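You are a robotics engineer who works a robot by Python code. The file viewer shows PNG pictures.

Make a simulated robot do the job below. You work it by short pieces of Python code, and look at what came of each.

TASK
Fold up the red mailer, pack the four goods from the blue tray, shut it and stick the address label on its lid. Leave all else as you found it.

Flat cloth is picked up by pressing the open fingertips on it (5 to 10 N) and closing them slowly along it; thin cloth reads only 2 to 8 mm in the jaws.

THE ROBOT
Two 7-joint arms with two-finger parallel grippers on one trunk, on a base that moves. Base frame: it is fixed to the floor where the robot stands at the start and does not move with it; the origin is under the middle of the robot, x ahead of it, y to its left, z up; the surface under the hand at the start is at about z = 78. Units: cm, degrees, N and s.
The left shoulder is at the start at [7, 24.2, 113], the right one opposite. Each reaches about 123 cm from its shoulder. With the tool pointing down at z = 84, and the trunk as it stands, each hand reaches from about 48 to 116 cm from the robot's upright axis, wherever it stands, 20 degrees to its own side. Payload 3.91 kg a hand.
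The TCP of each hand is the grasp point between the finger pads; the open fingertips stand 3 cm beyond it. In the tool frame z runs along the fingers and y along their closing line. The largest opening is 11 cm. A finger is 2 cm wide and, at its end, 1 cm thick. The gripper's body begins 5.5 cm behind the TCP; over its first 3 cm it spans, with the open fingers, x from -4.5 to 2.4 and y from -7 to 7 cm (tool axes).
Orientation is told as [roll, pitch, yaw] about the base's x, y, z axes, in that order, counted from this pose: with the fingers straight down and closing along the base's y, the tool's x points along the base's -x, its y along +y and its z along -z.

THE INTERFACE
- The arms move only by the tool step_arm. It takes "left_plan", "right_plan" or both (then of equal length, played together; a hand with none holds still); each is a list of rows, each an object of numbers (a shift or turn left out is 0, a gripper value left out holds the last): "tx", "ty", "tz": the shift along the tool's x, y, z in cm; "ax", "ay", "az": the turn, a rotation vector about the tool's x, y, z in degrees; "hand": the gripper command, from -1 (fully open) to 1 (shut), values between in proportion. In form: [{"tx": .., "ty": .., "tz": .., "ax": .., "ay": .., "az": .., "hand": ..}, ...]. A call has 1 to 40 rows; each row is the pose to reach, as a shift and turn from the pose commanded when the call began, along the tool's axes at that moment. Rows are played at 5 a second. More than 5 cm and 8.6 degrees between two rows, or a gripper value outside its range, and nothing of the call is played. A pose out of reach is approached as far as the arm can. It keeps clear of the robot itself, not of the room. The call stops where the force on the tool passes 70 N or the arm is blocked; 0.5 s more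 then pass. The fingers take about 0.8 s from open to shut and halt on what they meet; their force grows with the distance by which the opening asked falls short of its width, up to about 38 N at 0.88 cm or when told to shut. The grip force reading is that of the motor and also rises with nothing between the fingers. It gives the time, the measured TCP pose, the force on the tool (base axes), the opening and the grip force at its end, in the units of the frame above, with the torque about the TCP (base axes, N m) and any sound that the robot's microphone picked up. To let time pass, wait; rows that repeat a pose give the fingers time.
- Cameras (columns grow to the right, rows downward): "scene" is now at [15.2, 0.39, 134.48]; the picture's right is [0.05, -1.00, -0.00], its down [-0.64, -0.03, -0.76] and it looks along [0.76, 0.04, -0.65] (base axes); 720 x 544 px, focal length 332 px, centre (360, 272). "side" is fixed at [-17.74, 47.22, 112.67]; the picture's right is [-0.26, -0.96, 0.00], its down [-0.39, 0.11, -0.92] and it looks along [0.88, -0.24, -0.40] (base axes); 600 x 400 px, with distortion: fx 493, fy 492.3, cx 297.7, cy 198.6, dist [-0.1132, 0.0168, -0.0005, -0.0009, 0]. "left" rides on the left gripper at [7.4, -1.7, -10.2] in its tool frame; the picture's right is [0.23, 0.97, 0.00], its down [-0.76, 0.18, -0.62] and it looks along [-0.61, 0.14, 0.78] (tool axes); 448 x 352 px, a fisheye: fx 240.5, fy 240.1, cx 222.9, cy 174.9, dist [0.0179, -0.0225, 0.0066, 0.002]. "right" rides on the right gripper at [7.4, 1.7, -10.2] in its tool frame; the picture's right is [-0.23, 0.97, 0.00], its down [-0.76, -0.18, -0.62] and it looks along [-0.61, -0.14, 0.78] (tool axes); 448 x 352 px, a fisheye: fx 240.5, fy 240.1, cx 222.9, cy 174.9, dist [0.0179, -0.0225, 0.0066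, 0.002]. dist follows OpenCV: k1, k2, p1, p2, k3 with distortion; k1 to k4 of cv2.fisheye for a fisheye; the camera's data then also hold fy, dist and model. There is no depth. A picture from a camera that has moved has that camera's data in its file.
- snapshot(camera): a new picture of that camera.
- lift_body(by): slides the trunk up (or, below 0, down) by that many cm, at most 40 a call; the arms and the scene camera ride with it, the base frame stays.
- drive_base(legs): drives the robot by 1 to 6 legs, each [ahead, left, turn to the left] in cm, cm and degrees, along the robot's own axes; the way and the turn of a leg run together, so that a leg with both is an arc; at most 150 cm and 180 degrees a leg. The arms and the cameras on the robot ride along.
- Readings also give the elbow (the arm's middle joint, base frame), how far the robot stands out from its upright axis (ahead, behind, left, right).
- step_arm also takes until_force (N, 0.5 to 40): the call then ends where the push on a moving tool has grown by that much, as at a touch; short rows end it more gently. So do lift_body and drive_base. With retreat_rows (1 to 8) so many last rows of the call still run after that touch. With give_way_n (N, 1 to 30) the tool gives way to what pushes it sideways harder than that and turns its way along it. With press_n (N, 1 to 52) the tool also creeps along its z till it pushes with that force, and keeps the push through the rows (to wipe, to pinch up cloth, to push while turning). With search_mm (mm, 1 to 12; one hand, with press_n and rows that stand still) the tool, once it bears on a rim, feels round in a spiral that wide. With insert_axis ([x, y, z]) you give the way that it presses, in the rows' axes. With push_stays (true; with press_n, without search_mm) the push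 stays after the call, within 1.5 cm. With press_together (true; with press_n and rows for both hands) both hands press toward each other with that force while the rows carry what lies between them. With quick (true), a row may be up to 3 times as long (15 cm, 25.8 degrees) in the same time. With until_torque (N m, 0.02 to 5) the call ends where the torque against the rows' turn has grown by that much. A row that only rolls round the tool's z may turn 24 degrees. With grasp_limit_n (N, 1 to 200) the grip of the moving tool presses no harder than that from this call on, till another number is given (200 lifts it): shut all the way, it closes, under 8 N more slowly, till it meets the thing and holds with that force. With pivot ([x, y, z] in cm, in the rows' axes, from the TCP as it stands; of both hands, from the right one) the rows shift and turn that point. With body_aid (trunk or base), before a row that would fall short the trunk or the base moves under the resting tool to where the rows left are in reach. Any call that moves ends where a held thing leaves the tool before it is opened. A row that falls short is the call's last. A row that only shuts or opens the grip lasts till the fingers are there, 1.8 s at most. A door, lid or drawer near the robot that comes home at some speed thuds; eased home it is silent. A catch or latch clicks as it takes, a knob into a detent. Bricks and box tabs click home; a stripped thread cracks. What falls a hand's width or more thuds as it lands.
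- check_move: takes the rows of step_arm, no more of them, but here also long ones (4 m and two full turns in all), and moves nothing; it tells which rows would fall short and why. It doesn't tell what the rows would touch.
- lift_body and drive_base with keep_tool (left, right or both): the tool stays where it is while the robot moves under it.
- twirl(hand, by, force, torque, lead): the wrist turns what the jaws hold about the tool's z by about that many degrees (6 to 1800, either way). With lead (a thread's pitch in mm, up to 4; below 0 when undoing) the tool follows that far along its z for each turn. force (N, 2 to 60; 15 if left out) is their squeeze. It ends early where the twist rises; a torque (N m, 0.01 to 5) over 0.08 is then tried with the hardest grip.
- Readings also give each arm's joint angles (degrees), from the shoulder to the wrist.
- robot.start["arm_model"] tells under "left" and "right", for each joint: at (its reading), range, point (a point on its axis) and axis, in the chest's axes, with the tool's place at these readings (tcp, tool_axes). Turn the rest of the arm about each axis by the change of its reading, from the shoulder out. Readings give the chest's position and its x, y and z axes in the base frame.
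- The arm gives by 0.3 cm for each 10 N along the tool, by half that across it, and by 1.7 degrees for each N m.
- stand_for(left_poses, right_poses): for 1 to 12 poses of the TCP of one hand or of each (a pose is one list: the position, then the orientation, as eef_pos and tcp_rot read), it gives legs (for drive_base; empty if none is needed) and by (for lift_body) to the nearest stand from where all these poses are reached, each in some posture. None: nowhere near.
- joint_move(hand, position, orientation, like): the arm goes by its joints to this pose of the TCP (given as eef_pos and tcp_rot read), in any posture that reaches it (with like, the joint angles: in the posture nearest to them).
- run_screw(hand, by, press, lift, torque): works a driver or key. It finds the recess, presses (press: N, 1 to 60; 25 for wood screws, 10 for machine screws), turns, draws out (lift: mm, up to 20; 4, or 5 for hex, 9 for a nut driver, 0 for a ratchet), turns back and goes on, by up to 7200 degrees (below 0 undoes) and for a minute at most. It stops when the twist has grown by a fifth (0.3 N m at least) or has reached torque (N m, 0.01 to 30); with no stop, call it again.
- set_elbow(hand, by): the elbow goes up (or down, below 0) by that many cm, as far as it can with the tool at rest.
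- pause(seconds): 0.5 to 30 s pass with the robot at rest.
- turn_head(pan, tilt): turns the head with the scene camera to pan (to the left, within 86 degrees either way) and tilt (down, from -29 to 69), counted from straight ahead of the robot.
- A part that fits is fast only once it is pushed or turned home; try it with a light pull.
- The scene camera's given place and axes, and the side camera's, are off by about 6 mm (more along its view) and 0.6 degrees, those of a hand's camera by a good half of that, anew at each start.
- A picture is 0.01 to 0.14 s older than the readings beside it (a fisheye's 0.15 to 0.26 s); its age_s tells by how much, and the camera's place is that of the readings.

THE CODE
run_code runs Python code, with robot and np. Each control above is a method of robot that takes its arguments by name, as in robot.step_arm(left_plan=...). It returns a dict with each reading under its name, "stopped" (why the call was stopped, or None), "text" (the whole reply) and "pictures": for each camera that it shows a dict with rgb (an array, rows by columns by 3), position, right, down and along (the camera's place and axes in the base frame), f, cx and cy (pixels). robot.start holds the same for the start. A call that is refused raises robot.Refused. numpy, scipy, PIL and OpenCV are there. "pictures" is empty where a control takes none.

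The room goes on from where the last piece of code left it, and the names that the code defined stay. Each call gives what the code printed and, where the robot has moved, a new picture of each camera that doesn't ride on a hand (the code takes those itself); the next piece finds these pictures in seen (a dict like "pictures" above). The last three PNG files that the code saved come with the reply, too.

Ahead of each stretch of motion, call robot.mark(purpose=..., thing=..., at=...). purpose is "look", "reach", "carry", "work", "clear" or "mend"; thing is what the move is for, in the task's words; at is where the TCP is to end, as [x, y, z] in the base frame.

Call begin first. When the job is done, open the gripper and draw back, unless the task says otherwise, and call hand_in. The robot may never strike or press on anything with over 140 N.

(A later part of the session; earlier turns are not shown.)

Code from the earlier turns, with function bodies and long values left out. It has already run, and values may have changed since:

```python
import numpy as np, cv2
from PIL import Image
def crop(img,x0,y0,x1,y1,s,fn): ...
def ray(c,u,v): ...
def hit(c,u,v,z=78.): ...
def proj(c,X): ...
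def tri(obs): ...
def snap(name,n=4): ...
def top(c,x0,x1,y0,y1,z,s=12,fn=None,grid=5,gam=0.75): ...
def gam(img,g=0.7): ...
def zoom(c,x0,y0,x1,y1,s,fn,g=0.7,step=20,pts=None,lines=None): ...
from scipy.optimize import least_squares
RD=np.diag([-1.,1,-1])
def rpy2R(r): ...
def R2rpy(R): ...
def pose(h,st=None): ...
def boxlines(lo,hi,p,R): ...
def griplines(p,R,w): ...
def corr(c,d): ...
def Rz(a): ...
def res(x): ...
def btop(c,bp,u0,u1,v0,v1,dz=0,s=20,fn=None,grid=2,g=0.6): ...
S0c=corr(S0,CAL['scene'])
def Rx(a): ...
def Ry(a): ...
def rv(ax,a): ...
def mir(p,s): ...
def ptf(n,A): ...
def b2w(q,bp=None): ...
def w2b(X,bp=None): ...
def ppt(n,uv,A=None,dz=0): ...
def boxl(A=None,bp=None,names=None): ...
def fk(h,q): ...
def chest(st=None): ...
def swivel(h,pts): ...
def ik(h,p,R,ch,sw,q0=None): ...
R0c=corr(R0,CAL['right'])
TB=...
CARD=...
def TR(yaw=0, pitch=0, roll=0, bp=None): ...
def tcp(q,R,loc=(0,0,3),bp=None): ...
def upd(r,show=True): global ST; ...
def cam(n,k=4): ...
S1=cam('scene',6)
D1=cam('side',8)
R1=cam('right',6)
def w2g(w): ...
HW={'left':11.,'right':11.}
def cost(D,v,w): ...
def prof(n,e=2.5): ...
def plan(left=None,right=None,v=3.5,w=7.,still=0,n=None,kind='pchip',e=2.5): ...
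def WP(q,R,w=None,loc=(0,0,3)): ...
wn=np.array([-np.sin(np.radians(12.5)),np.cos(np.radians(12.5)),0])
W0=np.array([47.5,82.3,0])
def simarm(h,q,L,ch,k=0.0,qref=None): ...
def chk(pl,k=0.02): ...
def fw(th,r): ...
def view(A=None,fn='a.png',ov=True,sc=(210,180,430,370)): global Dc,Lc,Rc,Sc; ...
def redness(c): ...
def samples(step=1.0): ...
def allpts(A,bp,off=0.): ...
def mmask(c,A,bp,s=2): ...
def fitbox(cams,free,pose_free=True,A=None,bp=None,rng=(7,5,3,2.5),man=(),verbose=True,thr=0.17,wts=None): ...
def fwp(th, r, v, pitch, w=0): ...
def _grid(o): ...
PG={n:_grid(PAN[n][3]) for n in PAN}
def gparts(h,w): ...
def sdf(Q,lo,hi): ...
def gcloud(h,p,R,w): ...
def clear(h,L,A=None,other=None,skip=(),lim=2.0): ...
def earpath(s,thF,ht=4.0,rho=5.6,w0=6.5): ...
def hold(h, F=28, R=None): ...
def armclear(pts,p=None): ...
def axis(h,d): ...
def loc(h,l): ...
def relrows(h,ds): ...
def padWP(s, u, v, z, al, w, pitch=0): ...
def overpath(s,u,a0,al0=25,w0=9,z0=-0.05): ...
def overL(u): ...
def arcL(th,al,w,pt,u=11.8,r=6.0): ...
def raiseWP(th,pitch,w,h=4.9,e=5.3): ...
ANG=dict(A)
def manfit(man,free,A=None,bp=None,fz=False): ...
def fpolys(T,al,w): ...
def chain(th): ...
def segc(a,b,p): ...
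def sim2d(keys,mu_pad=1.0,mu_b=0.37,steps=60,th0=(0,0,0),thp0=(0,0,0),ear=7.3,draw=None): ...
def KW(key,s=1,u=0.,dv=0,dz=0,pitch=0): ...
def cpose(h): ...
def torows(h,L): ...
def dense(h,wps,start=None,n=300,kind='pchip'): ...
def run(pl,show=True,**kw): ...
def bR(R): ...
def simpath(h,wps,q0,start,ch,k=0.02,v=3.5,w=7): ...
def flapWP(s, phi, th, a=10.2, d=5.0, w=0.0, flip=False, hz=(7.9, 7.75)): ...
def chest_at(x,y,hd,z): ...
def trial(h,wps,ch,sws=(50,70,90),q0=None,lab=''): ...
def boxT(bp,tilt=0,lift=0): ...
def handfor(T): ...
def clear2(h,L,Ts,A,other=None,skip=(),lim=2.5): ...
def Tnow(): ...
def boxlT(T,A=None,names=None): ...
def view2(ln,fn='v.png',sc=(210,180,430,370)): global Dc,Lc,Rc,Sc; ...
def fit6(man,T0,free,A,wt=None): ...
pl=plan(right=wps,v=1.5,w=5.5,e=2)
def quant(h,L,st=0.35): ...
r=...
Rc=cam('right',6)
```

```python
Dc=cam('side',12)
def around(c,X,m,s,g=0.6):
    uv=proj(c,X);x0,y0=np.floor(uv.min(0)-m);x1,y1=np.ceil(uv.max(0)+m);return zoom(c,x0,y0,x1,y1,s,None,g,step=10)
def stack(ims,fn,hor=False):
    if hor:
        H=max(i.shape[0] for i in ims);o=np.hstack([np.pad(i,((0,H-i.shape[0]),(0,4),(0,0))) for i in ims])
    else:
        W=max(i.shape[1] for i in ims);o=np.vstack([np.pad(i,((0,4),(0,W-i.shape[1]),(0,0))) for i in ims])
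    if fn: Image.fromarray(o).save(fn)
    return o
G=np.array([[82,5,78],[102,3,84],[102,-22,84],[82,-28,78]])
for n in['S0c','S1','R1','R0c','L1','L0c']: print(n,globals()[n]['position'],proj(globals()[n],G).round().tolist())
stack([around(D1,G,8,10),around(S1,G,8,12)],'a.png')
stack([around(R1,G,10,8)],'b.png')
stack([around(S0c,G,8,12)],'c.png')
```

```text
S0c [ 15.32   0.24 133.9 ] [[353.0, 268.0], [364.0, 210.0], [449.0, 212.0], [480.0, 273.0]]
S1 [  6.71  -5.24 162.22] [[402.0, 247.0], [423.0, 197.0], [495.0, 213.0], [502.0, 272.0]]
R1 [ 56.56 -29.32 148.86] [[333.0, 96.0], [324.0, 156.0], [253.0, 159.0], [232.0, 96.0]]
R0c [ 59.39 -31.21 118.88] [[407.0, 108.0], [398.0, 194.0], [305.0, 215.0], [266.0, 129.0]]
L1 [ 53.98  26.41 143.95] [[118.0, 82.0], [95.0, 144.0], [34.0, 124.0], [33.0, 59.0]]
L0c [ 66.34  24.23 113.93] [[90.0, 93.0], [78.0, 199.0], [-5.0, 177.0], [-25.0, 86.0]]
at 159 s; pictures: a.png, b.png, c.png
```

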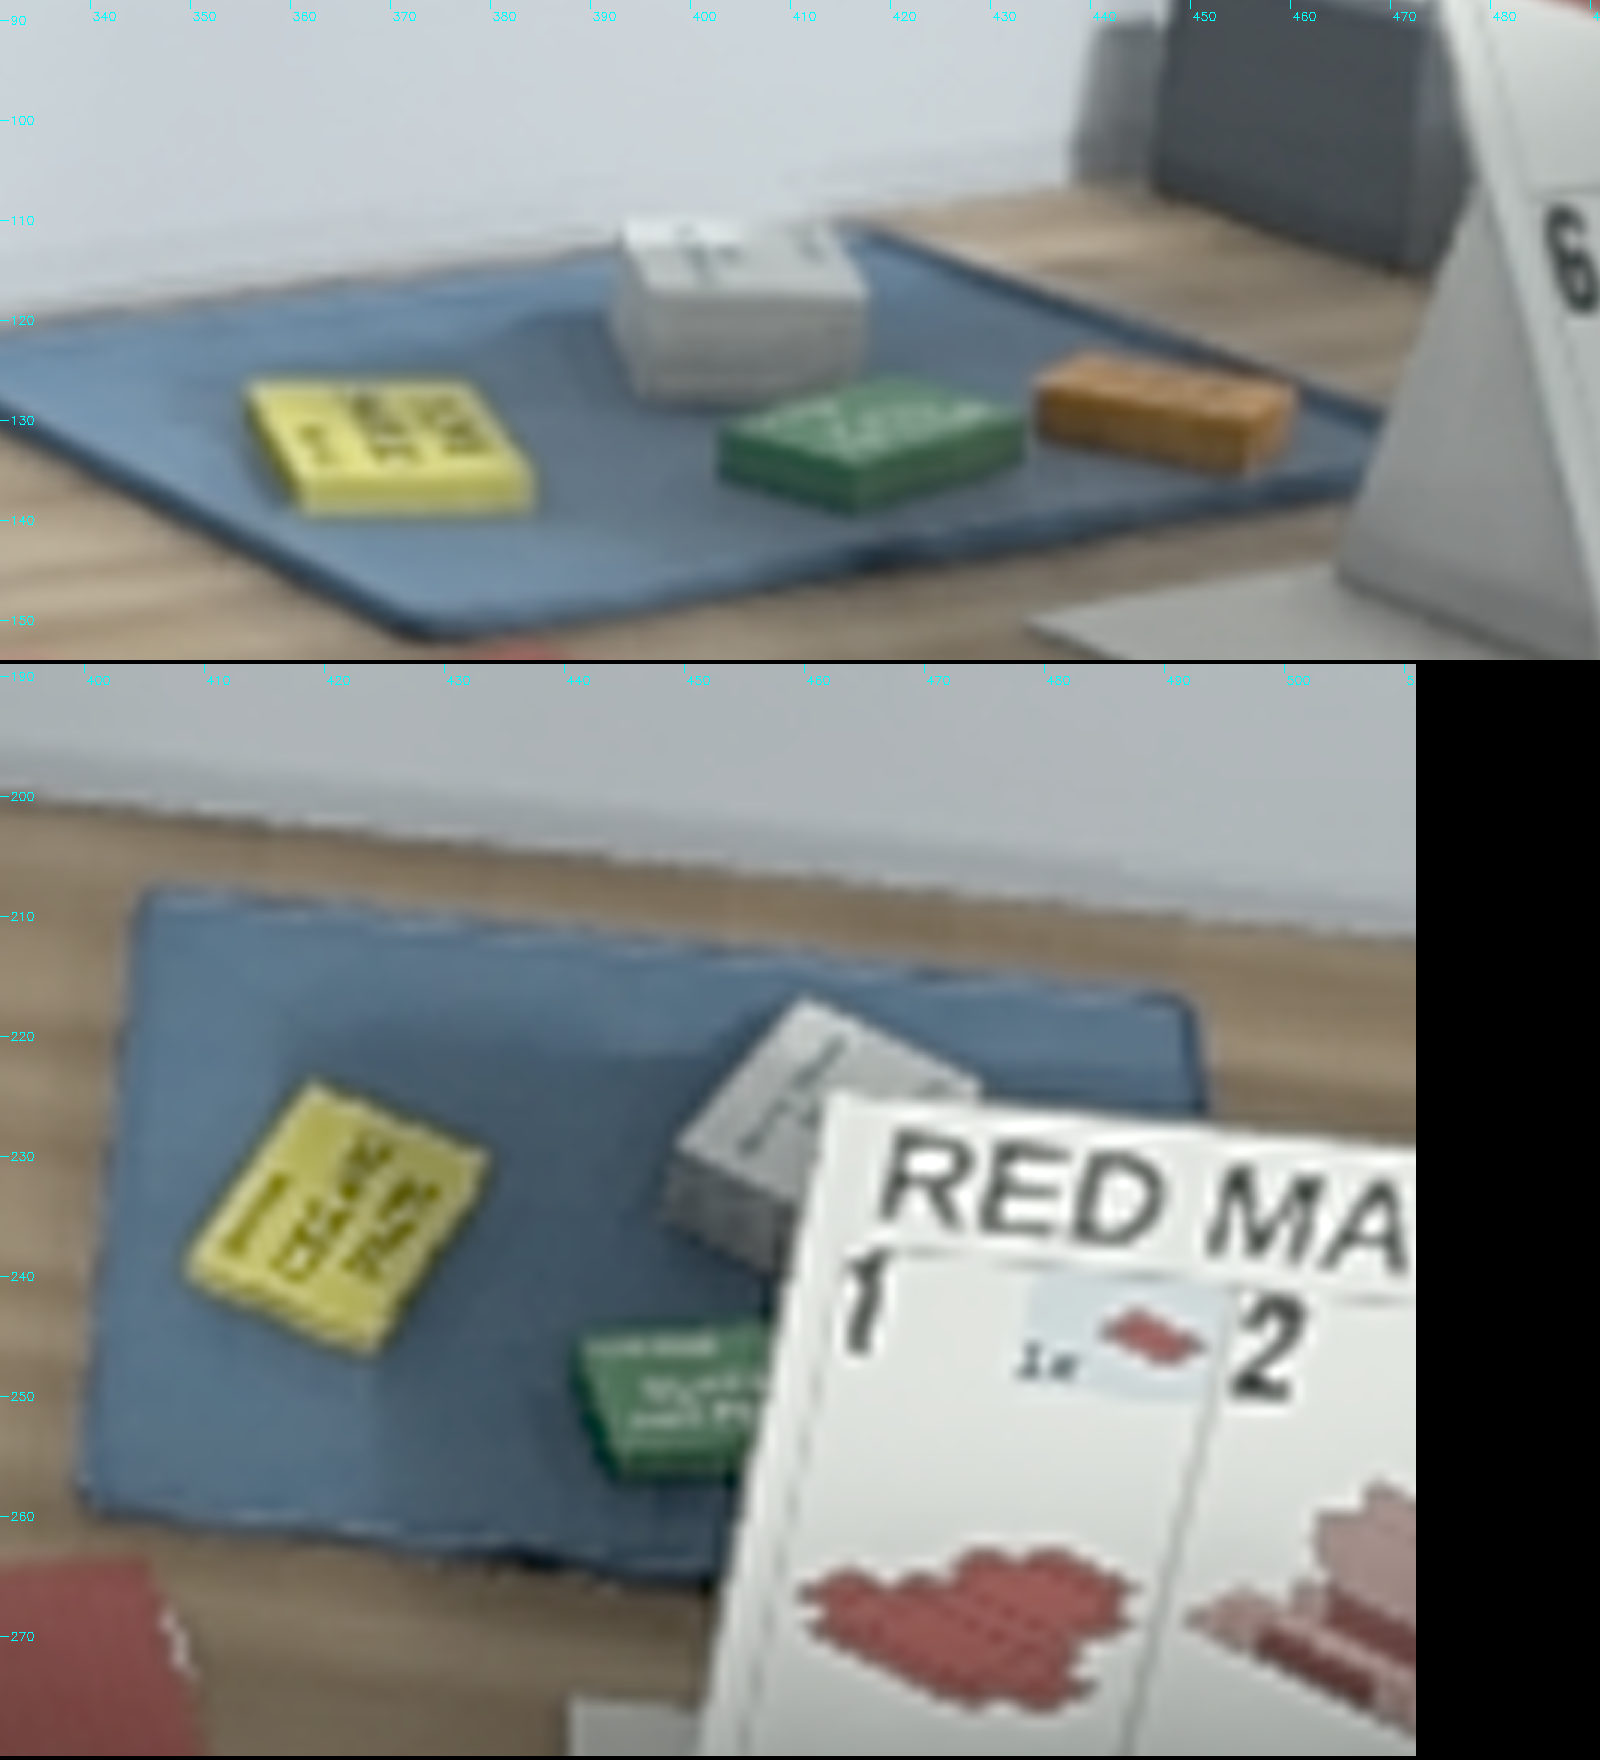

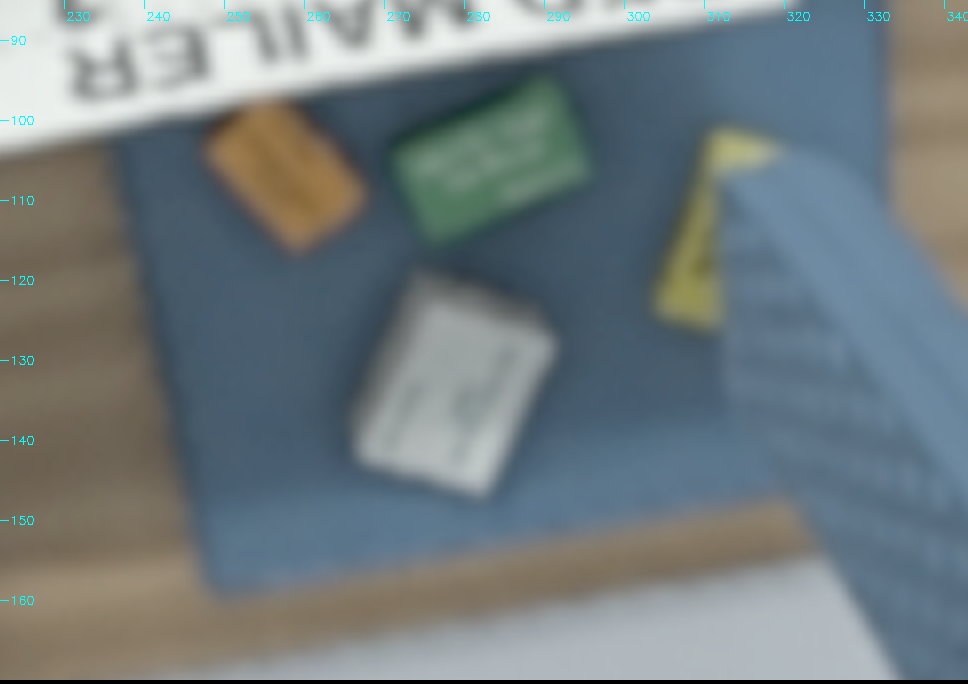

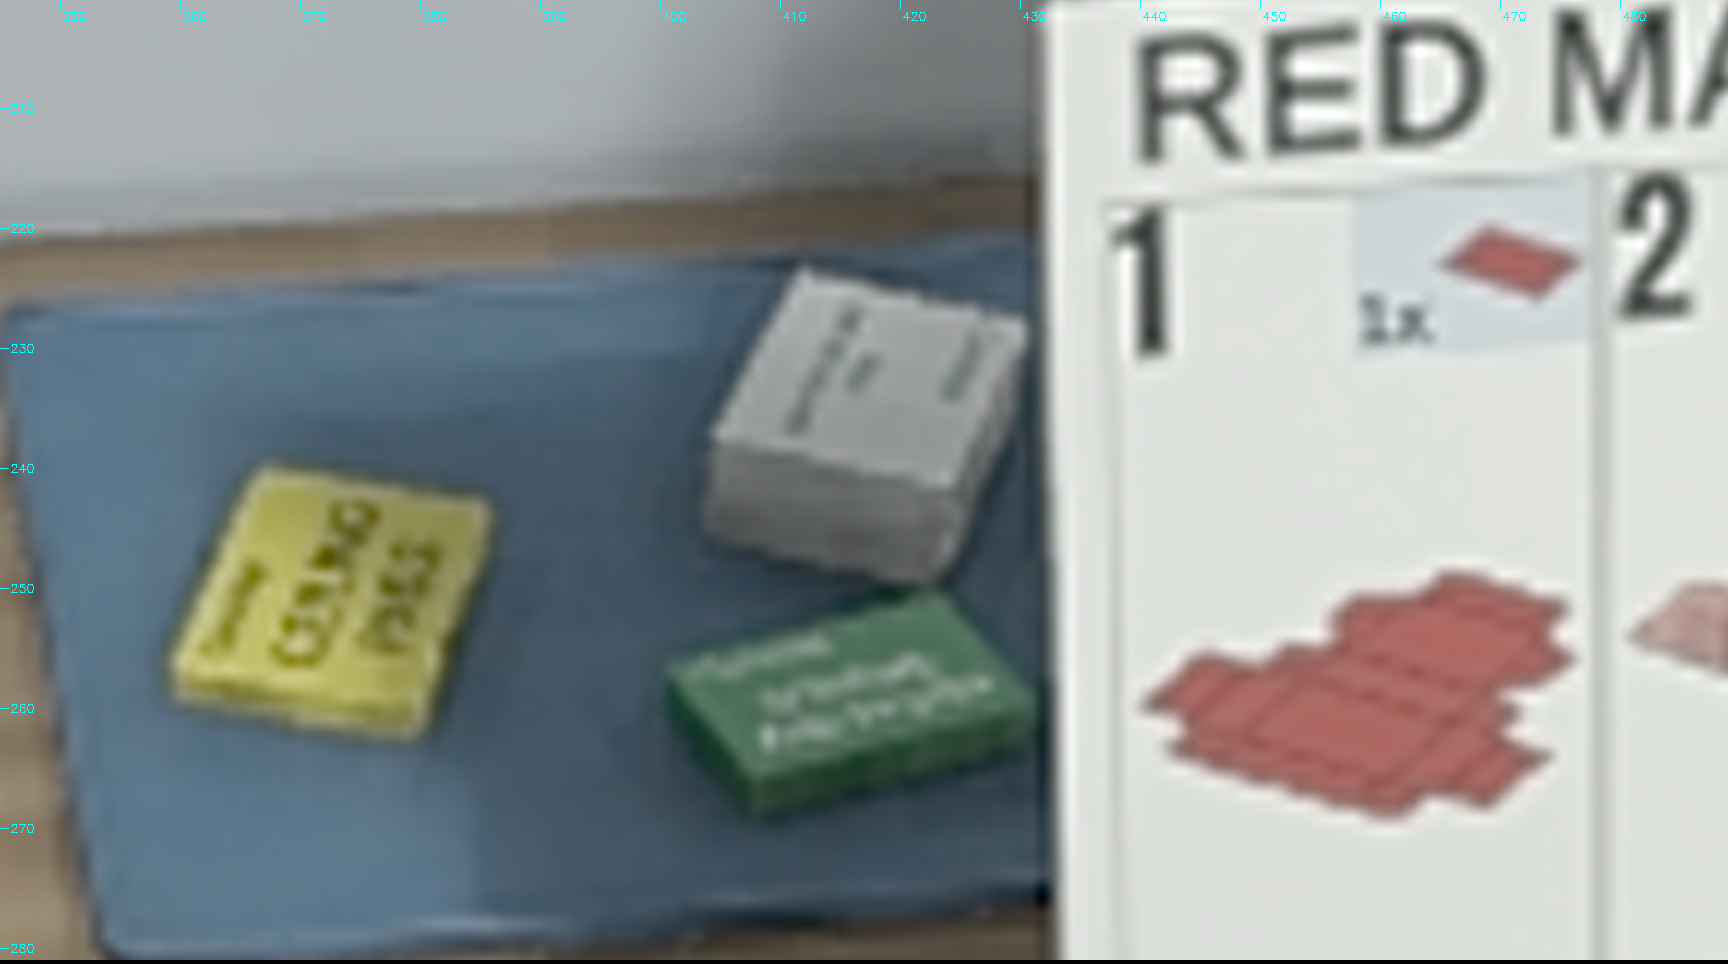

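```python
def cub(x,c): return np.array([x[0],x[1],x[6]])+Rz(x[2])@np.array([c[0]*x[3]/2,c[1]*x[4]/2,c[2]*x[5]])
def cubl(x):
    o=[[cub(x,(a,b,z)) for a,b in[(1,1),(1,-1),(-1,-1),(-1,1),(1,1)]] for z in(0,1)]
    return o+[[cub(x,(a,b,0)),cub(x,(a,b,1))] for a,b in[(1,1),(1,-1),(-1,-1),(-1,1)]]
def fitcub(obs,x0,zs=0.15):
    x0=np.array(x0,float)
    def res(x): return np.r_[np.concatenate([proj(c,cub(x,k))[0]-px for c,k,px in obs]),(x[6]-x0[6])/zs]
    s=least_squares(res,x0,loss='soft_l1');print(s.x,'rms',np.sqrt(np.mean(s.fun**2)).round(2),'max',np.abs(s.fun).max().round(1));return s.x
BLt,BRt,FRt,FLt=(1,1,1),(1,-1,1),(-1,-1,1),(-1,1,1);BLb,BRb,FRb,FLb=(1,1,0),(1,-1,0),(-1,-1,0),(-1,1,0)
OBS={'yellow':[(S0c,BLt,(366.7,239.8)),(S0c,BRt,(386,242.7)),(S0c,FRt,(380.7,259.5)),(S0c,FLt,(359.3,255.8)),(S0c,FLb,(359.3,259.3)),(S0c,FRb,(380.3,262.9)),(S1,BLt,(419,223.8)),(S1,BRt,(433.8,230)),(S1,FLt,(408.7,238.3)),(S1,FRt,(424.3,244.5)),(D1,BLt,(355.7,126)),(D1,BRt,(377.7,126)),(D1,FLt,(361,136.3)),(D1,FRt,(384.3,136)),(D1,FLb,(361,139.6)),(D1,FRb,(384.3,139.3)),(R1,FRt,(311,102.5)),(R1,BRt,(304,124))],
'white':[(S0c,BLt,(412,223.2)),(S0c,BRt,(430.8,227.3)),(S0c,FRt,(424.7,241.3)),(S0c,FLt,(404.3,237)),(S0c,FLb,(403.5,245.3)),(S0c,FRb,(423.2,250)),(D1,BLt,(393,109.8)),(D1,BRt,(413.3,110)),(D1,FRt,(417.7,117.5)),(D1,FLt,(395.5,117)),(D1,FLb,(395,127.7)),(R1,FRt,(275.3,121.8)),(R1,FLt,(291.5,127.8)),(R1,BLt,(282.7,147.3)),(R1,BRt,(266.5,142.7)),(S1,BLt,(460,216.7)),(S1,BRt,(474.8,223.5)),(S1,FLt,(449.3,228.8))],
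'green':[(S0c,FLt,(400.8,256.5)),(S0c,BLt,(422.8,249.8)),(S0c,BRt,(431.5,259.3)),(S0c,FRt,(408,266)),(S0c,FRb,(407.7,269.7)),(D1,FLt,(403,130.5)),(D1,BLt,(419,125.3)),(D1,BRt,(433.3,129.5)),(D1,FRt,(416.3,135)),(D1,FRb,(416.3,139.7)),(D1,FLb,(403,135.3)),(D1,BRb,(433.3,134)),(R1,FLt,(296,107.5)),(R1,BLt,(276.5,115.7)),(R1,BRt,(271,103.5)),(R1,FRt,(290.3,94.8)),(S1,FLt,(441.3,244.7)),(S1,FRt,(445,254.7))],
'orange':[(R1,BRt,(259,116.8)),(R1,BLt,(267.8,109.5)),(R1,FRt,(247.7,104)),(R1,FLt,(256,96.5)),(D1,BLt,(434.7,125.8)),(D1,BRt,(439.7,123.3)),(D1,FRt,(460.7,126.7)),(D1,FLt,(456,129.8)),(D1,FLb,(455.7,135.7)),(D1,BLb,(434.7,131.7))]}
X0={'yellow':[89,-.5,-15,8,5.5,1.3,78.5],'white':[96,-14,-15,7,5.5,3.5,78.5],'green':[85.5,-13,-65,7,4.5,1.5,78.5],'orange':[88,-22,50,6,3.5,1.5,78.5]}
GD={}
for k in OBS: print(k,end=' ');GD[k]=fitcub(OBS[k],X0[k],0.3)
for nm,obs in[('trayFL',[(S0c,353.5,280),(S1,400,258),(D1,374,150.3)]),('trayBL',[(S0c,345.5,226.5),(S1,405,207.8),(Dc,321,122.5)]),('trayBR',[(S1,492.5,216.5),(R1,247.5,160),(D1,416.5,110)])]: print(nm,tri(obs))
print('TB',TB)
```

```text
yellow [ 88.86  -0.16 -12.37   8.04   5.74   0.91  78.32] rms 0.6 max 2.4
white [ 95.04 -12.72 -19.75   7.74   5.67   2.77  78.47] rms 0.66 max 2.2
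green [ 85.3  -11.55 -64.8    6.89   4.3    1.15  78.39] rms 0.72 max 2.3
orange [ 85.48 -20.02  38.84   5.56   3.59   1.38  78.44] rms 0.61 max 1.5
trayFL (array([76.39,  4.31, 78.77]), [array([0.9, 0.5]), array([-0.2,  0.1]), array([-0.8, -0.7])])
trayBL (array([100.41,   8.53,  78.93]), [array([-0.3,  0.1]), array([ 0.1, -0.3]), array([0.4, 0.2])])
trayBR (array([106.48, -22.85,  78.59]), [array([ 0.7, -0. ]), array([1.6, 0.8]), array([1.4, 1.1])])
TB {'BL': array([96.26, 59.16, 78.  ]), 'FL': array([37.9 , 48.93, 78.  ]), 'FR': array([ 56.37, -57.89,  78.  ]), 'cL': array([ 55.58, -13.28,  78.  ]), 'cR': array([ 63.49, -55.08,  78.  ]), 'cf': array([74.51, -9.61, 78.  ])}
at 159 s; pictures: none, as the robot has not moved
```

```python
Sc=cam('scene',12)
G=np.array([[92,-30,78],[114,-30,92],[114,-56,92],[92,-56,78]])
stack([around(R1,G,4,9),around(R0c,G,4,6)],'a.png',True)
stack([around(S1,G,2,10),around(Sc,G,2,10)],'b.png',True)
stack([zoom(D1,425,60,520,175,8,None,0.6,step=10),around(S0c,G,2,8)],'c.png',True)
print(CARD.shape,CARD.min(0),CARD.max(0))
```

```text
(600, 3) [ 55.58 -55.08  78.  ] [ 78.4 -10.5 104.4]
at 159 s; pictures: a.png, c.png
```

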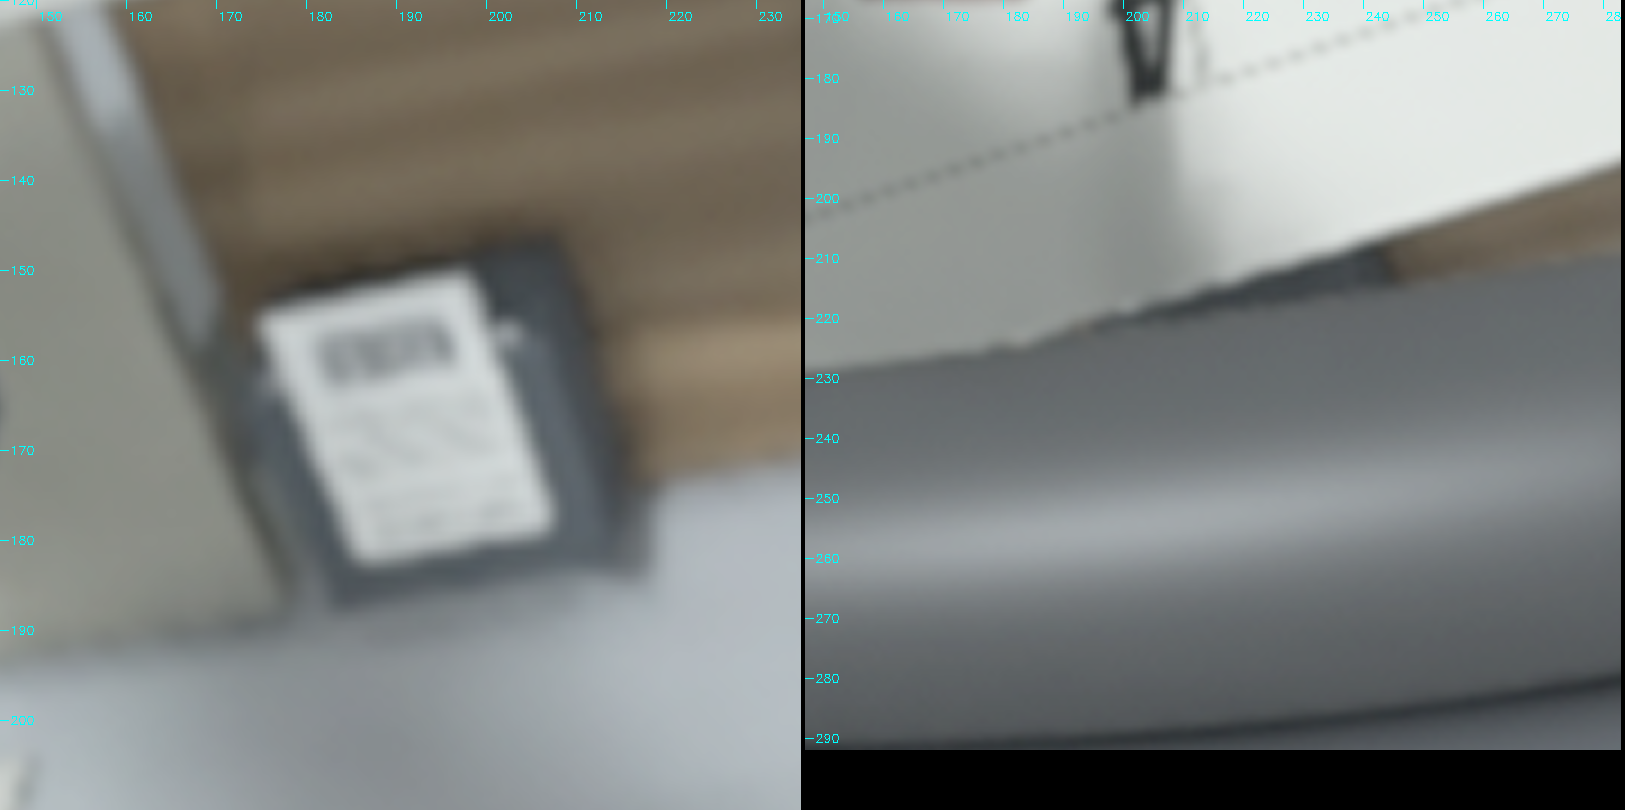

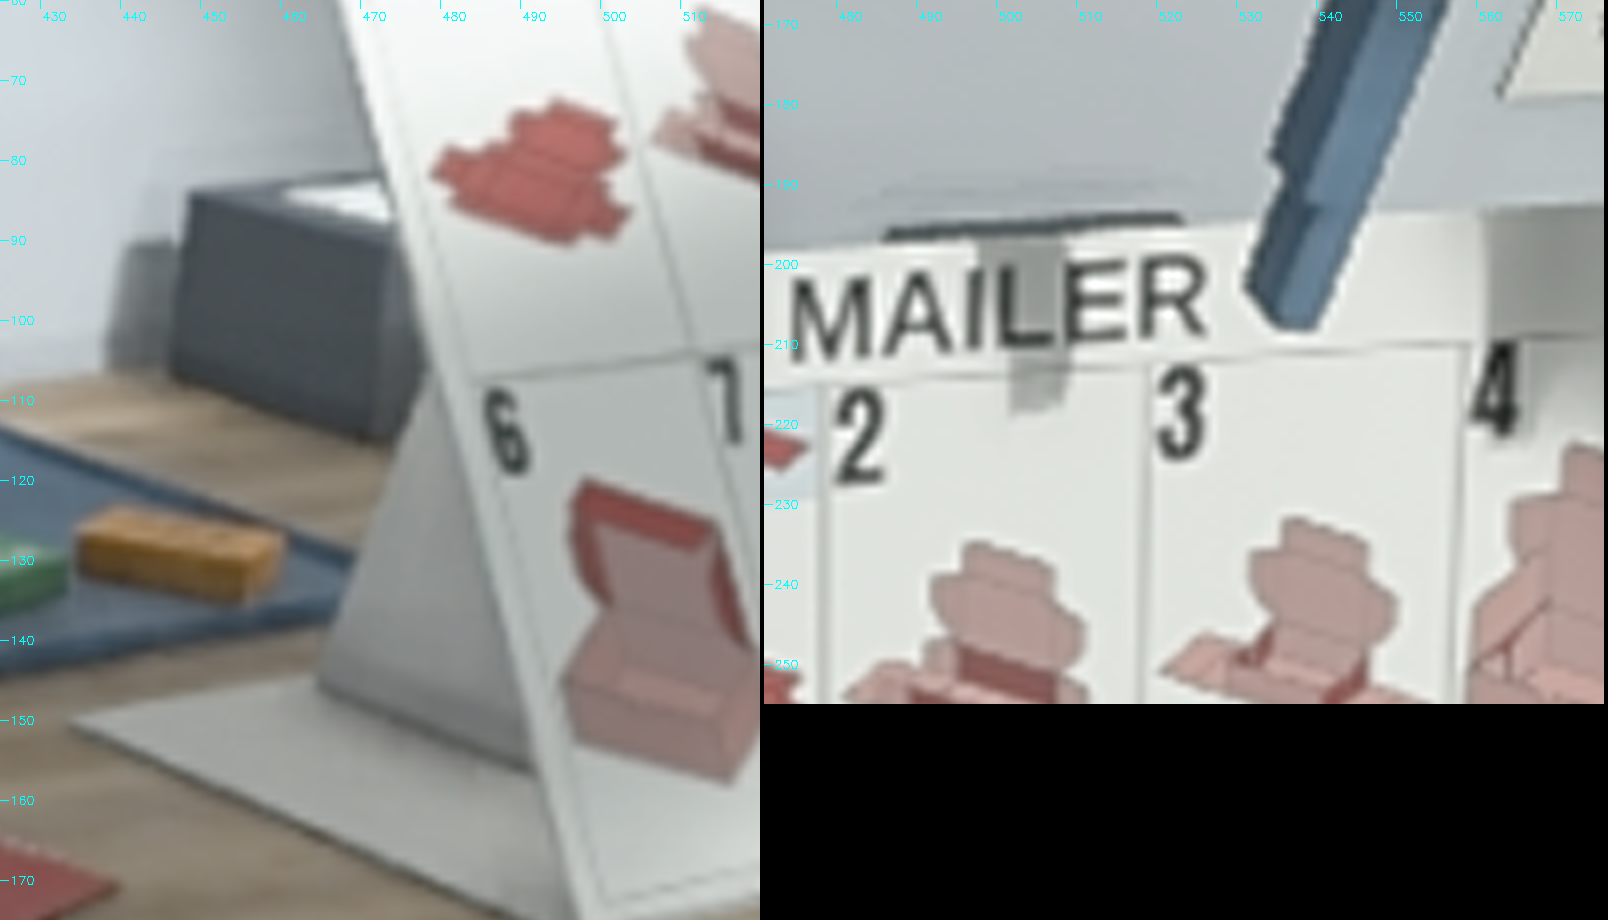

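```python
stack([around(S1,G,2,10),around(Sc,G,2,10)],'b2.png',True)
zoom(S0c,430,240,720,360,6,'card.png',0.9,step=20)
```

```text
at 159 s; pictures: card.png
```

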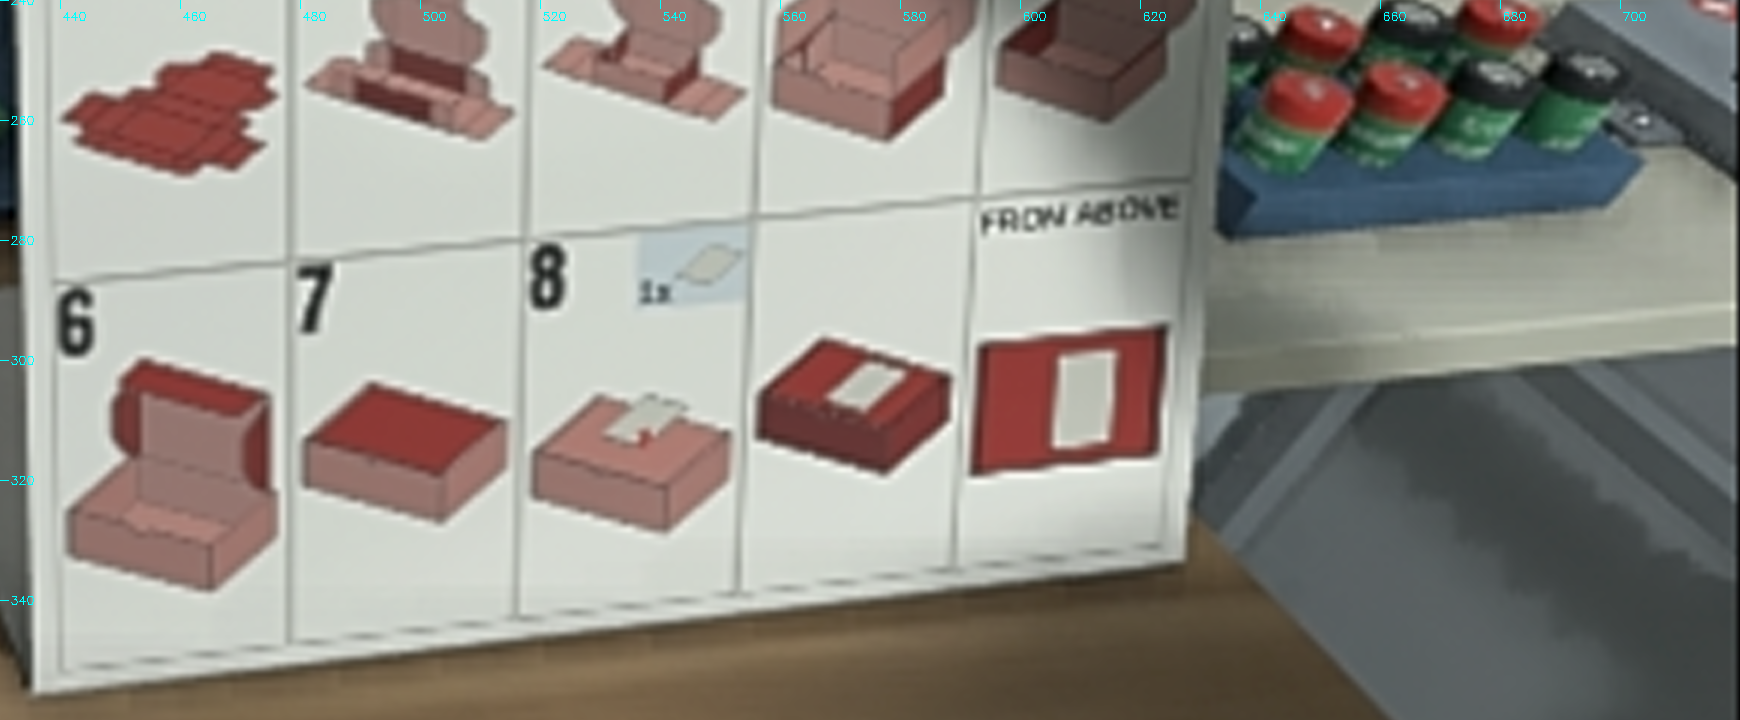

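```python
stack([around(S1,G,0,8),around(Sc,G,0,8)],'b.png',True)
print(proj(S1,G),proj(Sc,G))
```

```text
[[510.61 251.  ]
 [529.51 177.46]
 [613.23 193.67]
 [594.61 270.86]] [[488.14 248.82]
 [507.16 176.29]
 [588.69 192.43]
 [570.   268.5 ]]
at 159 s; pictures: b.png
```

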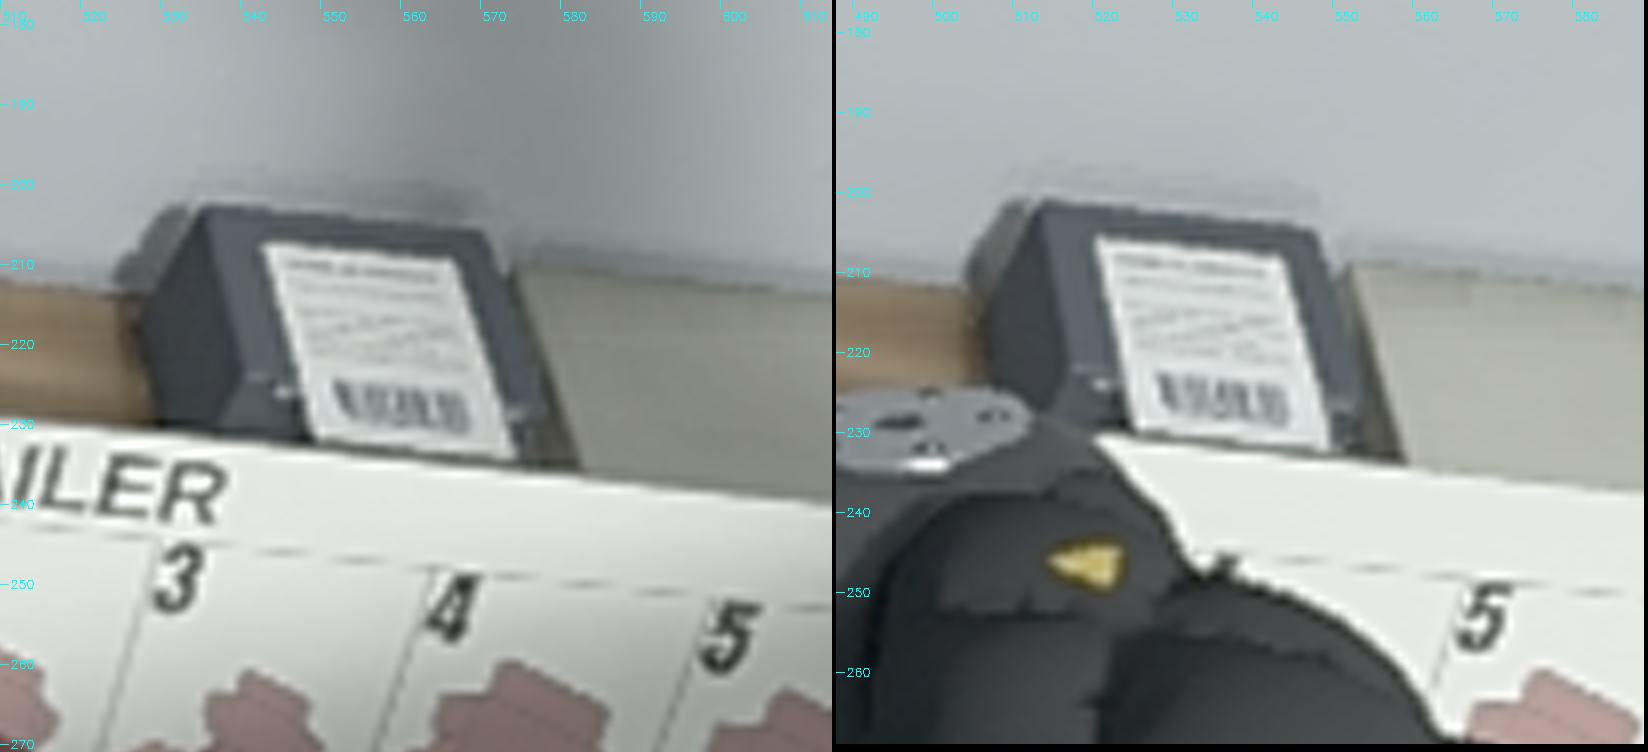

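```python
LB={}
for nm,obs in[('BL',[(S1,543,207.2),(R1,208,178.5),(D1,460,83.5),(Sc,520.3,205.3)]),('BR',[(S1,566.7,209.3),(R1,185.5,183.5),(Sc,543.7,207.7)]),('FR',[(S1,574.5,234.3),(R1,174.3,155),(Sc,550,232.5)]),('FL',[(S1,549,231.8),(R1,198,149.5),(Sc,525.3,230)]),
 ('blkBL',[(S1,535.5,202.7),(D1,448.5,84),(S0c,486,196)]),('blkFL',[(S1,540.3,223.5),(D1,473,90.5),(R1,206,155.5)]),('blkBR',[(S1,570.3,205.7),(R1,183,187.5),(S0c,523,193.8)]),('bar',[(S1,545.5,226),(R1,202.3,157),(Sc,521.3,224)])]:
    LB[nm],e=tri(obs);print(nm,LB[nm],e)
print(hit(D1,446,107.5),hit(D1,470,115.5),hit(R1,208,146.5),hit(D1,464.5,145.5,78.2),hit(D1,433.5,150.3,78.2))
for k,px in zip(['BL','BR','FR','FL'],[(543,207.2),(566.7,209.3),(574.5,234.3),(549,231.8)]): print(k,hit(S1,*px,86.3))
```

```text
BL [108.12 -37.12  85.72] [array([0.3, 0. ]), array([0.9, 0.3]), array([0. , 0.1]), array([0.5, 0.4])]
BR [110.76 -45.28  84.79] [array([0.5, 0.3]), array([1.4, 0.4]), array([0.8, 0.5])]
FR [ 97.85 -46.79  85.71] [array([0.8, 0.5]), array([1.6, 0.4]), array([0.8, 0.3])]
FL [ 96.27 -39.05  85.81] [array([0.7, 0.5]), array([1.2, 0.5]), array([0.4, 0.2])]
blkBL [110.35 -34.6   85.22] [array([-0.4, -0.1]), array([-0. ,  0.2]), array([ 0.5, -0.2])]
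blkFL [ 99.61 -36.57  85.26] [array([0.6, 1.2]), array([1.8, 0.5]), array([2.2, 1.9])]
blkBR [112.34 -46.44  85.18] [array([0.9, 0.8]), array([1.2, 0.6]), array([0.3, 0.1])]
bar [ 99.69 -38.16  84.98] [array([0.1, 0.2]), array([1.1, 0.3]), array([0.9, 0.4])]
[110.72 -34.82  78.  ] [100.29 -36.47  78.  ] [ 99.97 -37.03  78.  ] [ 75.24 -18.33  78.2 ] [73.96 -9.4  78.2 ]
BL [107.34 -36.77  86.3 ]
BR [108.82 -44.33  86.3 ]
FR [ 97.28 -46.23  86.3 ]
FL [ 95.83 -38.61  86.3 ]
at 159 s; pictures: none, as the robot has not moved
```

```python
BP=np.array([58.43,33.85,-5.4,78.25])
CARD0=CARD.copy()
cdir=(TB['cR']-TB['cL']);cl=np.linalg.norm(cdir);cdir/=cl;cb=np.array([-cdir[1],cdir[0],0]);cb*=np.sign(cb[0])
print(cl,cb,(np.array([75.24,-18.33,78])-TB['cL'])@np.c_[cdir,cb],(np.array([73.96,-9.4,78])-TB['cL'])@np.c_[cdir,cb])
ex=[]
for s_ in(8.5,cl-8.5):
    for a in np.linspace(0,1,9):
        for b in np.linspace(0,1,7): ex.append(TB['cL']+cdir*s_+cb*(18.7*(1-a)*b+a*11)+[0,0,a*20])
for s_ in np.linspace(0,cl,18): ex.append(TB['cL']+cdir*s_+cb*18.8+[0,0,.3])
CARD=np.vstack([CARD0,ex])
def WR(yaw,pitch=0,roll=0): return Rz(yaw)@Ry(-pitch)@Rx(roll)@RD
def Wtip(X,R,w=0): return (np.array(X,float)-R@[0,0,3],R,w)
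def mirror(q): return np.array(q,float)
def evalpose(h,P,ch,sws=(60,75,90),q0=None):
    out=[]
    for sw in sws:
        q,e,pts,s_=ik(h,P[0],P[1],ch,sw,np.array(q0,float))
        m=armclear(pts,P[0]);out.append((e,s_,m[0],m[1],q))
    return out
qL=[20,52,-38,88,51,-70,0];qRf=[20,52,-38,88,51,-70,0]
PO={'orange':Wtip((85.5,-20,78.6),WR(-51)),'green':Wtip((85.3,-11.55,78.6),WR(25)),'white':Wtip((95,-12.7,79),WR(-20)),
'label60':Wtip((98.8,-42,85.5),WR(-60,78)),'label80':Wtip((98.8,-42,85.5),WR(-80,78)),
'place':WP((2.8,4.5,.4),TR(0)),'flap0':flapWP(1,90,0),'flap42':flapWP(1,42,97)}
for st in[(8,0,-10,143),(8,0,-10,128),(12,-5,0,135),(14,5,-15,135),(5,8,-20,135)]:
    ch=chest_at(*st);print(st)
    for k,P in PO.items(): print('  %8s'%k,' | '.join('e%.1f sw%3.0f card%5.1f wall%5.1f j4 %3.0f j6 %4.0f j7 %4.0f'%(e,s_,c,w,q[3],q[5],q[6]) for e,s_,c,w,q in evalpose('left',P,ch,(60,80),qL)))
```

```text
42.54145942289021 [0.98 0.19 0.  ] [ 8.62 18.38] [-0.39 18.79]
(8, 0, -10, 143)
    orange e0.0 sw 60 card  3.5 wall 42.0 j4  68 j6  -83 j7   13 | e0.0 sw 80 card  5.0 wall 42.0 j4  68 j6  -73 j7   19
     green e0.0 sw 60 card  7.8 wall 42.0 j4  76 j6  -84 j7   87 | e0.0 sw 80 card  8.4 wall 42.0 j4  76 j6  -74 j7   94
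     white e0.0 sw 60 card 11.8 wall 42.0 j4  59 j6  -81 j7   32 | e0.0 sw 80 card 13.4 wall 42.0 j4  59 j6  -72 j7   37
   label60 e0.0 sw 60 card  2.4 wall 42.0 j4  45 j6    8 j7   33 | e0.0 sw 80 card  2.4 wall 42.0 j4  45 j6   14 j7    1
   label80 e0.0 sw 60 card  2.2 wall 42.0 j4  27 j6   37 j7   67 | e0.0 sw 80 card  2.7 wall 42.0 j4  27 j6   36 j7   59
     place e0.0 sw 60 card 43.5 wall  4.3 j4 115 j6  -89 j7   25 | e0.0 sw 80 card 43.5 wall -1.7 j4 115 j6  -77 j7   37
     flap0 e0.0 sw 60 card 53.1 wall  0.3 j4 117 j6 -102 j7  -72 | e0.0 sw 80 card 53.1 wall -6.0 j4 117 j6  -87 j7  -63
    flap42 e0.0 sw 60 card 52.5 wall  8.6 j4 131 j6  -43 j7   10 | e0.1 sw135 card 52.5 wall -9.6 j4 131 j6  -45 j7  121
(8, 0, -10, 128)
    orange e0.0 sw 60 card  5.7 wall 42.0 j4  81 j6  -94 j7   18 | e0.0 sw 80 card  6.4 wall 42.0 j4  81 j6  -82 j7   24
     green e0.0 sw 60 card  8.4 wall 41.4 j4  88 j6  -96 j7   91 | e0.0 sw 80 card  8.4 wall 40.8 j4  88 j6  -83 j7   98
     white e0.0 sw 60 card 13.8 wall 42.0 j4  72 j6  -93 j7   37 | e0.0 sw 80 card 14.9 wall 42.0 j4  72 j6  -82 j7   42
   label60 e0.0 sw 60 card  7.5 wall 42.0 j4  65 j6   -7 j7   23 | e0.0 sw 80 card  7.7 wall 42.0 j4  65 j6   -9 j7  110
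   label80 e0.0 sw 60 card 10.2 wall 42.0 j4  54 j6  -26 j7  -83 | e0.0 sw 78 card 10.3 wall 42.0 j4  54 j6  -21 j7 -101
     place e0.0 sw 60 card 43.5 wall  1.3 j4 127 j6 -101 j7   30 | e0.0 sw 80 card 43.5 wall -4.8 j4 127 j6  -87 j7   41
     flap0 e0.0 sw 88 card 53.1 wall -8.9 j4 123 j6  -88 j7  -58 | e0.0 sw 88 card 53.1 wall -8.9 j4 123 j6  -88 j7  -58
    flap42 e0.0 sw 60 card 52.5 wall  4.1 j4 144 j6  -57 j7   17 | e0.0 sw 80 card 52.5 wall -6.0 j4 144 j6  -47 j7   38
(12, -5, 0, 135)
    orange e0.0 sw 60 card  4.5 wall 45.4 j4  79 j6  -90 j7   14 | e0.0 sw 80 card  5.6 wall 45.4 j4  79 j6  -78 j7   21
     green e0.0 sw 60 card  8.3 wall 42.3 j4  86 j6  -91 j7   88 | e0.0 sw 80 card  8.4 wall 41.9 j4  86 j6  -79 j7   95
     white e0.0 sw 60 card 12.6 wall 45.4 j4  69 j6  -88 j7   34 | e0.0 sw 80 card 14.1 wall 45.4 j4  69 j6  -78 j7   39
   label60 e0.0 sw 60 card  5.5 wall 45.4 j4  61 j6   -2 j7  -16 | e0.0 sw 80 card  5.7 wall 45.4 j4  61 j6   -9 j7  146
   label80 e0.0 sw 60 card  7.5 wall 45.4 j4  50 j6   29 j7   85 | e0.0 sw 80 card  7.8 wall 45.4 j4  50 j6   25 j7   67
     place e0.0 sw 60 card 43.5 wall  5.7 j4 120 j6  -96 j7   23 | e0.0 sw 80 card 43.5 wall -0.9 j4 120 j6  -82 j7   35
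     flap0 e0.0 sw 60 card 53.1 wall  1.7 j4 118 j6 -107 j7  -73 | e0.0 sw 80 card 53.1 wall -4.4 j4 118 j6  -91 j7  -65
    flap42 e0.1 sw113 card 52.5 wall -9.0 j4 136 j6  -32 j7   83 | e0.0 sw113 card 52.5 wall -9.0 j4 136 j6  -32 j7   83
(14, 5, -15, 135)
    orange e0.0 sw 60 card  6.9 wall 39.7 j4  83 j6  -91 j7   24 | e0.0 sw 80 card  6.9 wall 39.7 j4  83 j6  -79 j7   31
     green e0.0 sw 60 card  8.4 wall 39.7 j4  91 j6  -92 j7   98 | e0.0 sw 80 card  8.4 wall 39.7 j4  91 j6  -80 j7  106
     white e0.0 sw 60 card 15.7 wall 39.7 j4  77 j6  -90 j7   44 | e0.0 sw 80 card 16.5 wall 39.7 j4  77 j6  -78 j7   51
   label60 e0.0 sw 60 card  8.9 wall 39.7 j4  66 j6   -9 j7   74 | e0.0 sw 80 card  9.2 wall 39.7 j4  66 j6  -16 j7  117
   label80 e0.0 sw 60 card 12.1 wall 39.7 j4  57 j6   19 j7   91 | e0.0 sw 80 card 12.5 wall 39.7 j4  57 j6   15 j7   58
     place e0.0 sw 60 card 43.5 wall -0.5 j4 131 j6  -96 j7   32 | e0.0 sw 80 card 43.5 wall -6.7 j4 131 j6  -83 j7   46
     flap0 e0.0 sw 79 card 53.1 wall-10.5 j4 132 j6  -93 j7  -56 | e0.0 sw 80 card 53.1 wall-10.7 j4 132 j6  -92 j7  -55
    flap42 e0.5 sw132 card 52.7 wall-14.5 j4 144 j6  -46 j7  108 | e0.5 sw133 card 52.6 wall-14.5 j4 144 j6  -46 j7  108
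(5, 8, -20, 135)
    orange e0.0 sw 60 card  5.0 wall 36.4 j4  71 j6  -88 j7   17 | e0.0 sw 80 card  6.0 wall 36.4 j4  71 j6  -78 j7   23
     green e0.0 sw 60 card  8.4 wall 36.4 j4  80 j6  -90 j7   92 | e0.0 sw 80 card  8.4 wall 36.4 j4  80 j6  -78 j7   99
     white e0.0 sw 60 card 13.5 wall 36.4 j4  62 j6  -87 j7   37 | e0.0 sw 80 card 14.7 wall 36.4 j4  62 j6  -77 j7   42
   label60 e0.0 sw 60 card  5.4 wall 36.4 j4  50 j6    1 j7  -30 | e0.0 sw 80 card  5.4 wall 36.4 j4  50 j6   10 j7  -29
   label80 e0.0 sw 60 card  6.7 wall 36.4 j4  36 j6  -29 j7 -102 | e0.0 sw 71 card  6.8 wall 36.4 j4  36 j6  -28 j7 -108
     place e0.0 sw 60 card 43.5 wall -2.2 j4 124 j6  -96 j7   35 | e0.0 sw 80 card 43.5 wall -7.4 j4 124 j6  -83 j7   48
     flap0 e0.0 sw 60 card 53.1 wall -5.8 j4 125 j6 -108 j7  -61 | e0.0 sw 80 card 53.1 wall-11.7 j4 125 j6  -92 j7  -53
    flap42 e0.1 sw121 card 52.5 wall-16.5 j4 142 j6  -49 j7  104 | e0.1 sw122 card 52.5 wall-16.5 j4 142 j6  -49 j7  104
at 159 s; pictures: none, as the robot has not moved
```

```python
def elbow(h,P,ch,sw):
    S=ch[0]+ch[1]@np.array([6,24.2 if h=='left' else -24.2,0.1]);W=P[0]-19*P[1][:,2];d=np.linalg.norm(W-S);n=(W-S)/d
    if d>103: return S,None,W,d
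    a=(54.2**2-50.06**2+d*d)/(2*d);r=np.sqrt(max(54.2**2-a*a,0))
    dn=np.array([0,0,-1.]);dn=dn-n*(dn@n);dn/=np.linalg.norm(dn);o=np.cross(n,dn)*(1 if h=='left' else -1)
    return S,S+a*n+r*(np.cos(np.radians(sw))*dn+np.sin(np.radians(sw))*o),W,d
def segd(C,a,b,r0,r1):
    ab=b-a;t=np.clip((C-a)@ab/(ab@ab),0,1);return (np.linalg.norm(C-a-t[:,None]*ab,axis=1)-(r0+(r1-r0)*t)).min()
def quickclear(h,P,ch,sw,LID=None):
    S,E,W,d=elbow(h,P,ch,sw)
    if E is None: return -(d-103)-5,0,0,d
    c=min(segd(CARD,S,E,9.5,10),segd(CARD,E,W,7,4.2),segd(CARD,W,W+P[1][:,2]*1e-2,5.2,5.2))
    w=(W0-E)@wn-10;l=99 if LID is None else segd(LID,E,W,7,4.2)
    return c,w,l,d
def lidcloud(bp): return np.vstack([b2w(ppt(n,PG[n],ANG),bp)[::3] for n in('lid','T','dl','dr')])
def score(x,verbose=False,which='all'):
    global BP
    st=x[:4];BP=np.array([x[4],x[5],x[6],78.25]);ch=chest_at(*st);LID=lidcloud(BP);out={}
    Ps=[('left','orange',PO['orange'],1),('left','white',PO['white'],1),('left','yellow',Wtip((88.9,-.2,78.6),WR(-12)),1),('left','place',WP((2.8,4.5,.4),TR(0)),0)]
    if which=='all': Ps+=[('left','label',Wtip((98.8,-42,85.5),WR(-65,78)),0),('left','flap0',flapWP(1,90,0),0),('right','rflap0',flapWP(-1,90,0,flip=True),0),('right','rflap42',flapWP(-1,42,97,flip=True),0),('left','flap42',flapWP(1,42,97),0)]
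    for h,k,P,l in Ps:
        c,w,ld,d=quickclear(h,P,ch,74,LID if l else None);out[k]=(round(c,1),round(w if h=='left' else 99,1),round(ld,1),round(d))
    if verbose: print(np.round(x,1),{k:tuple(float(a) for a in v) for k,v in out.items()})
    v=np.array([min(o[0],o[1]+1,o[2]+1,(101-o[3])*3,(o[3]-42)) for o in out.values()]);return -(-np.log(np.exp(-v).sum()))
from scipy.optimize import differential_evolution
for which in('all','goods'):
    s=differential_evolution(lambda x:score(x,False,which),[(-10,13),(-25,10),(-25,25),(118,149),(54,72),(20,38),(-12,25)],maxiter=25,popsize=8,seed=1,polish=False)
    print(which,-s.fun);score(s.x,True,which)
BP=np.array([58.43,33.85,-5.4,78.25])
```

```text
all 5.91763545026085
[ 12.9 -10.3 -21.2 140.7  71.8  36.3  21. ] {'orange': (6.6, 49.4, 8.3, 77.0), 'white': (15.0, 46.8, 7.3, 81.0), 'yellow': (16.5, 33.9, 7.7, 74.0), 'place': (47.0, 11.9, 99.0, 68.0), 'label': (8.7, 55.7, 99.0, 87.0), 'flap0': (50.2, 7.1, 99.0, 67.0), 'rflap0': (12.7, 99.0, 99.0, 98.0), 'rflap42': (8.2, 99.0, 99.0, 81.0), 'flap42': (48.0, 14.8, 99.0, 52.0)}
goods 6.961957651723851
[ 12.3 -19.9 -22.2 118.6  71.3  37.5  24.8] {'orange': (7.4, 48.4, 7.8, 64.0), 'white': (15.3, 45.8, 7.2, 71.0), 'yellow': (16.5, 34.1, 8.7, 64.0), 'place': (36.2, 15.8, 99.0, 64.0)}
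at 159 s; pictures: none, as the robot has not moved
```

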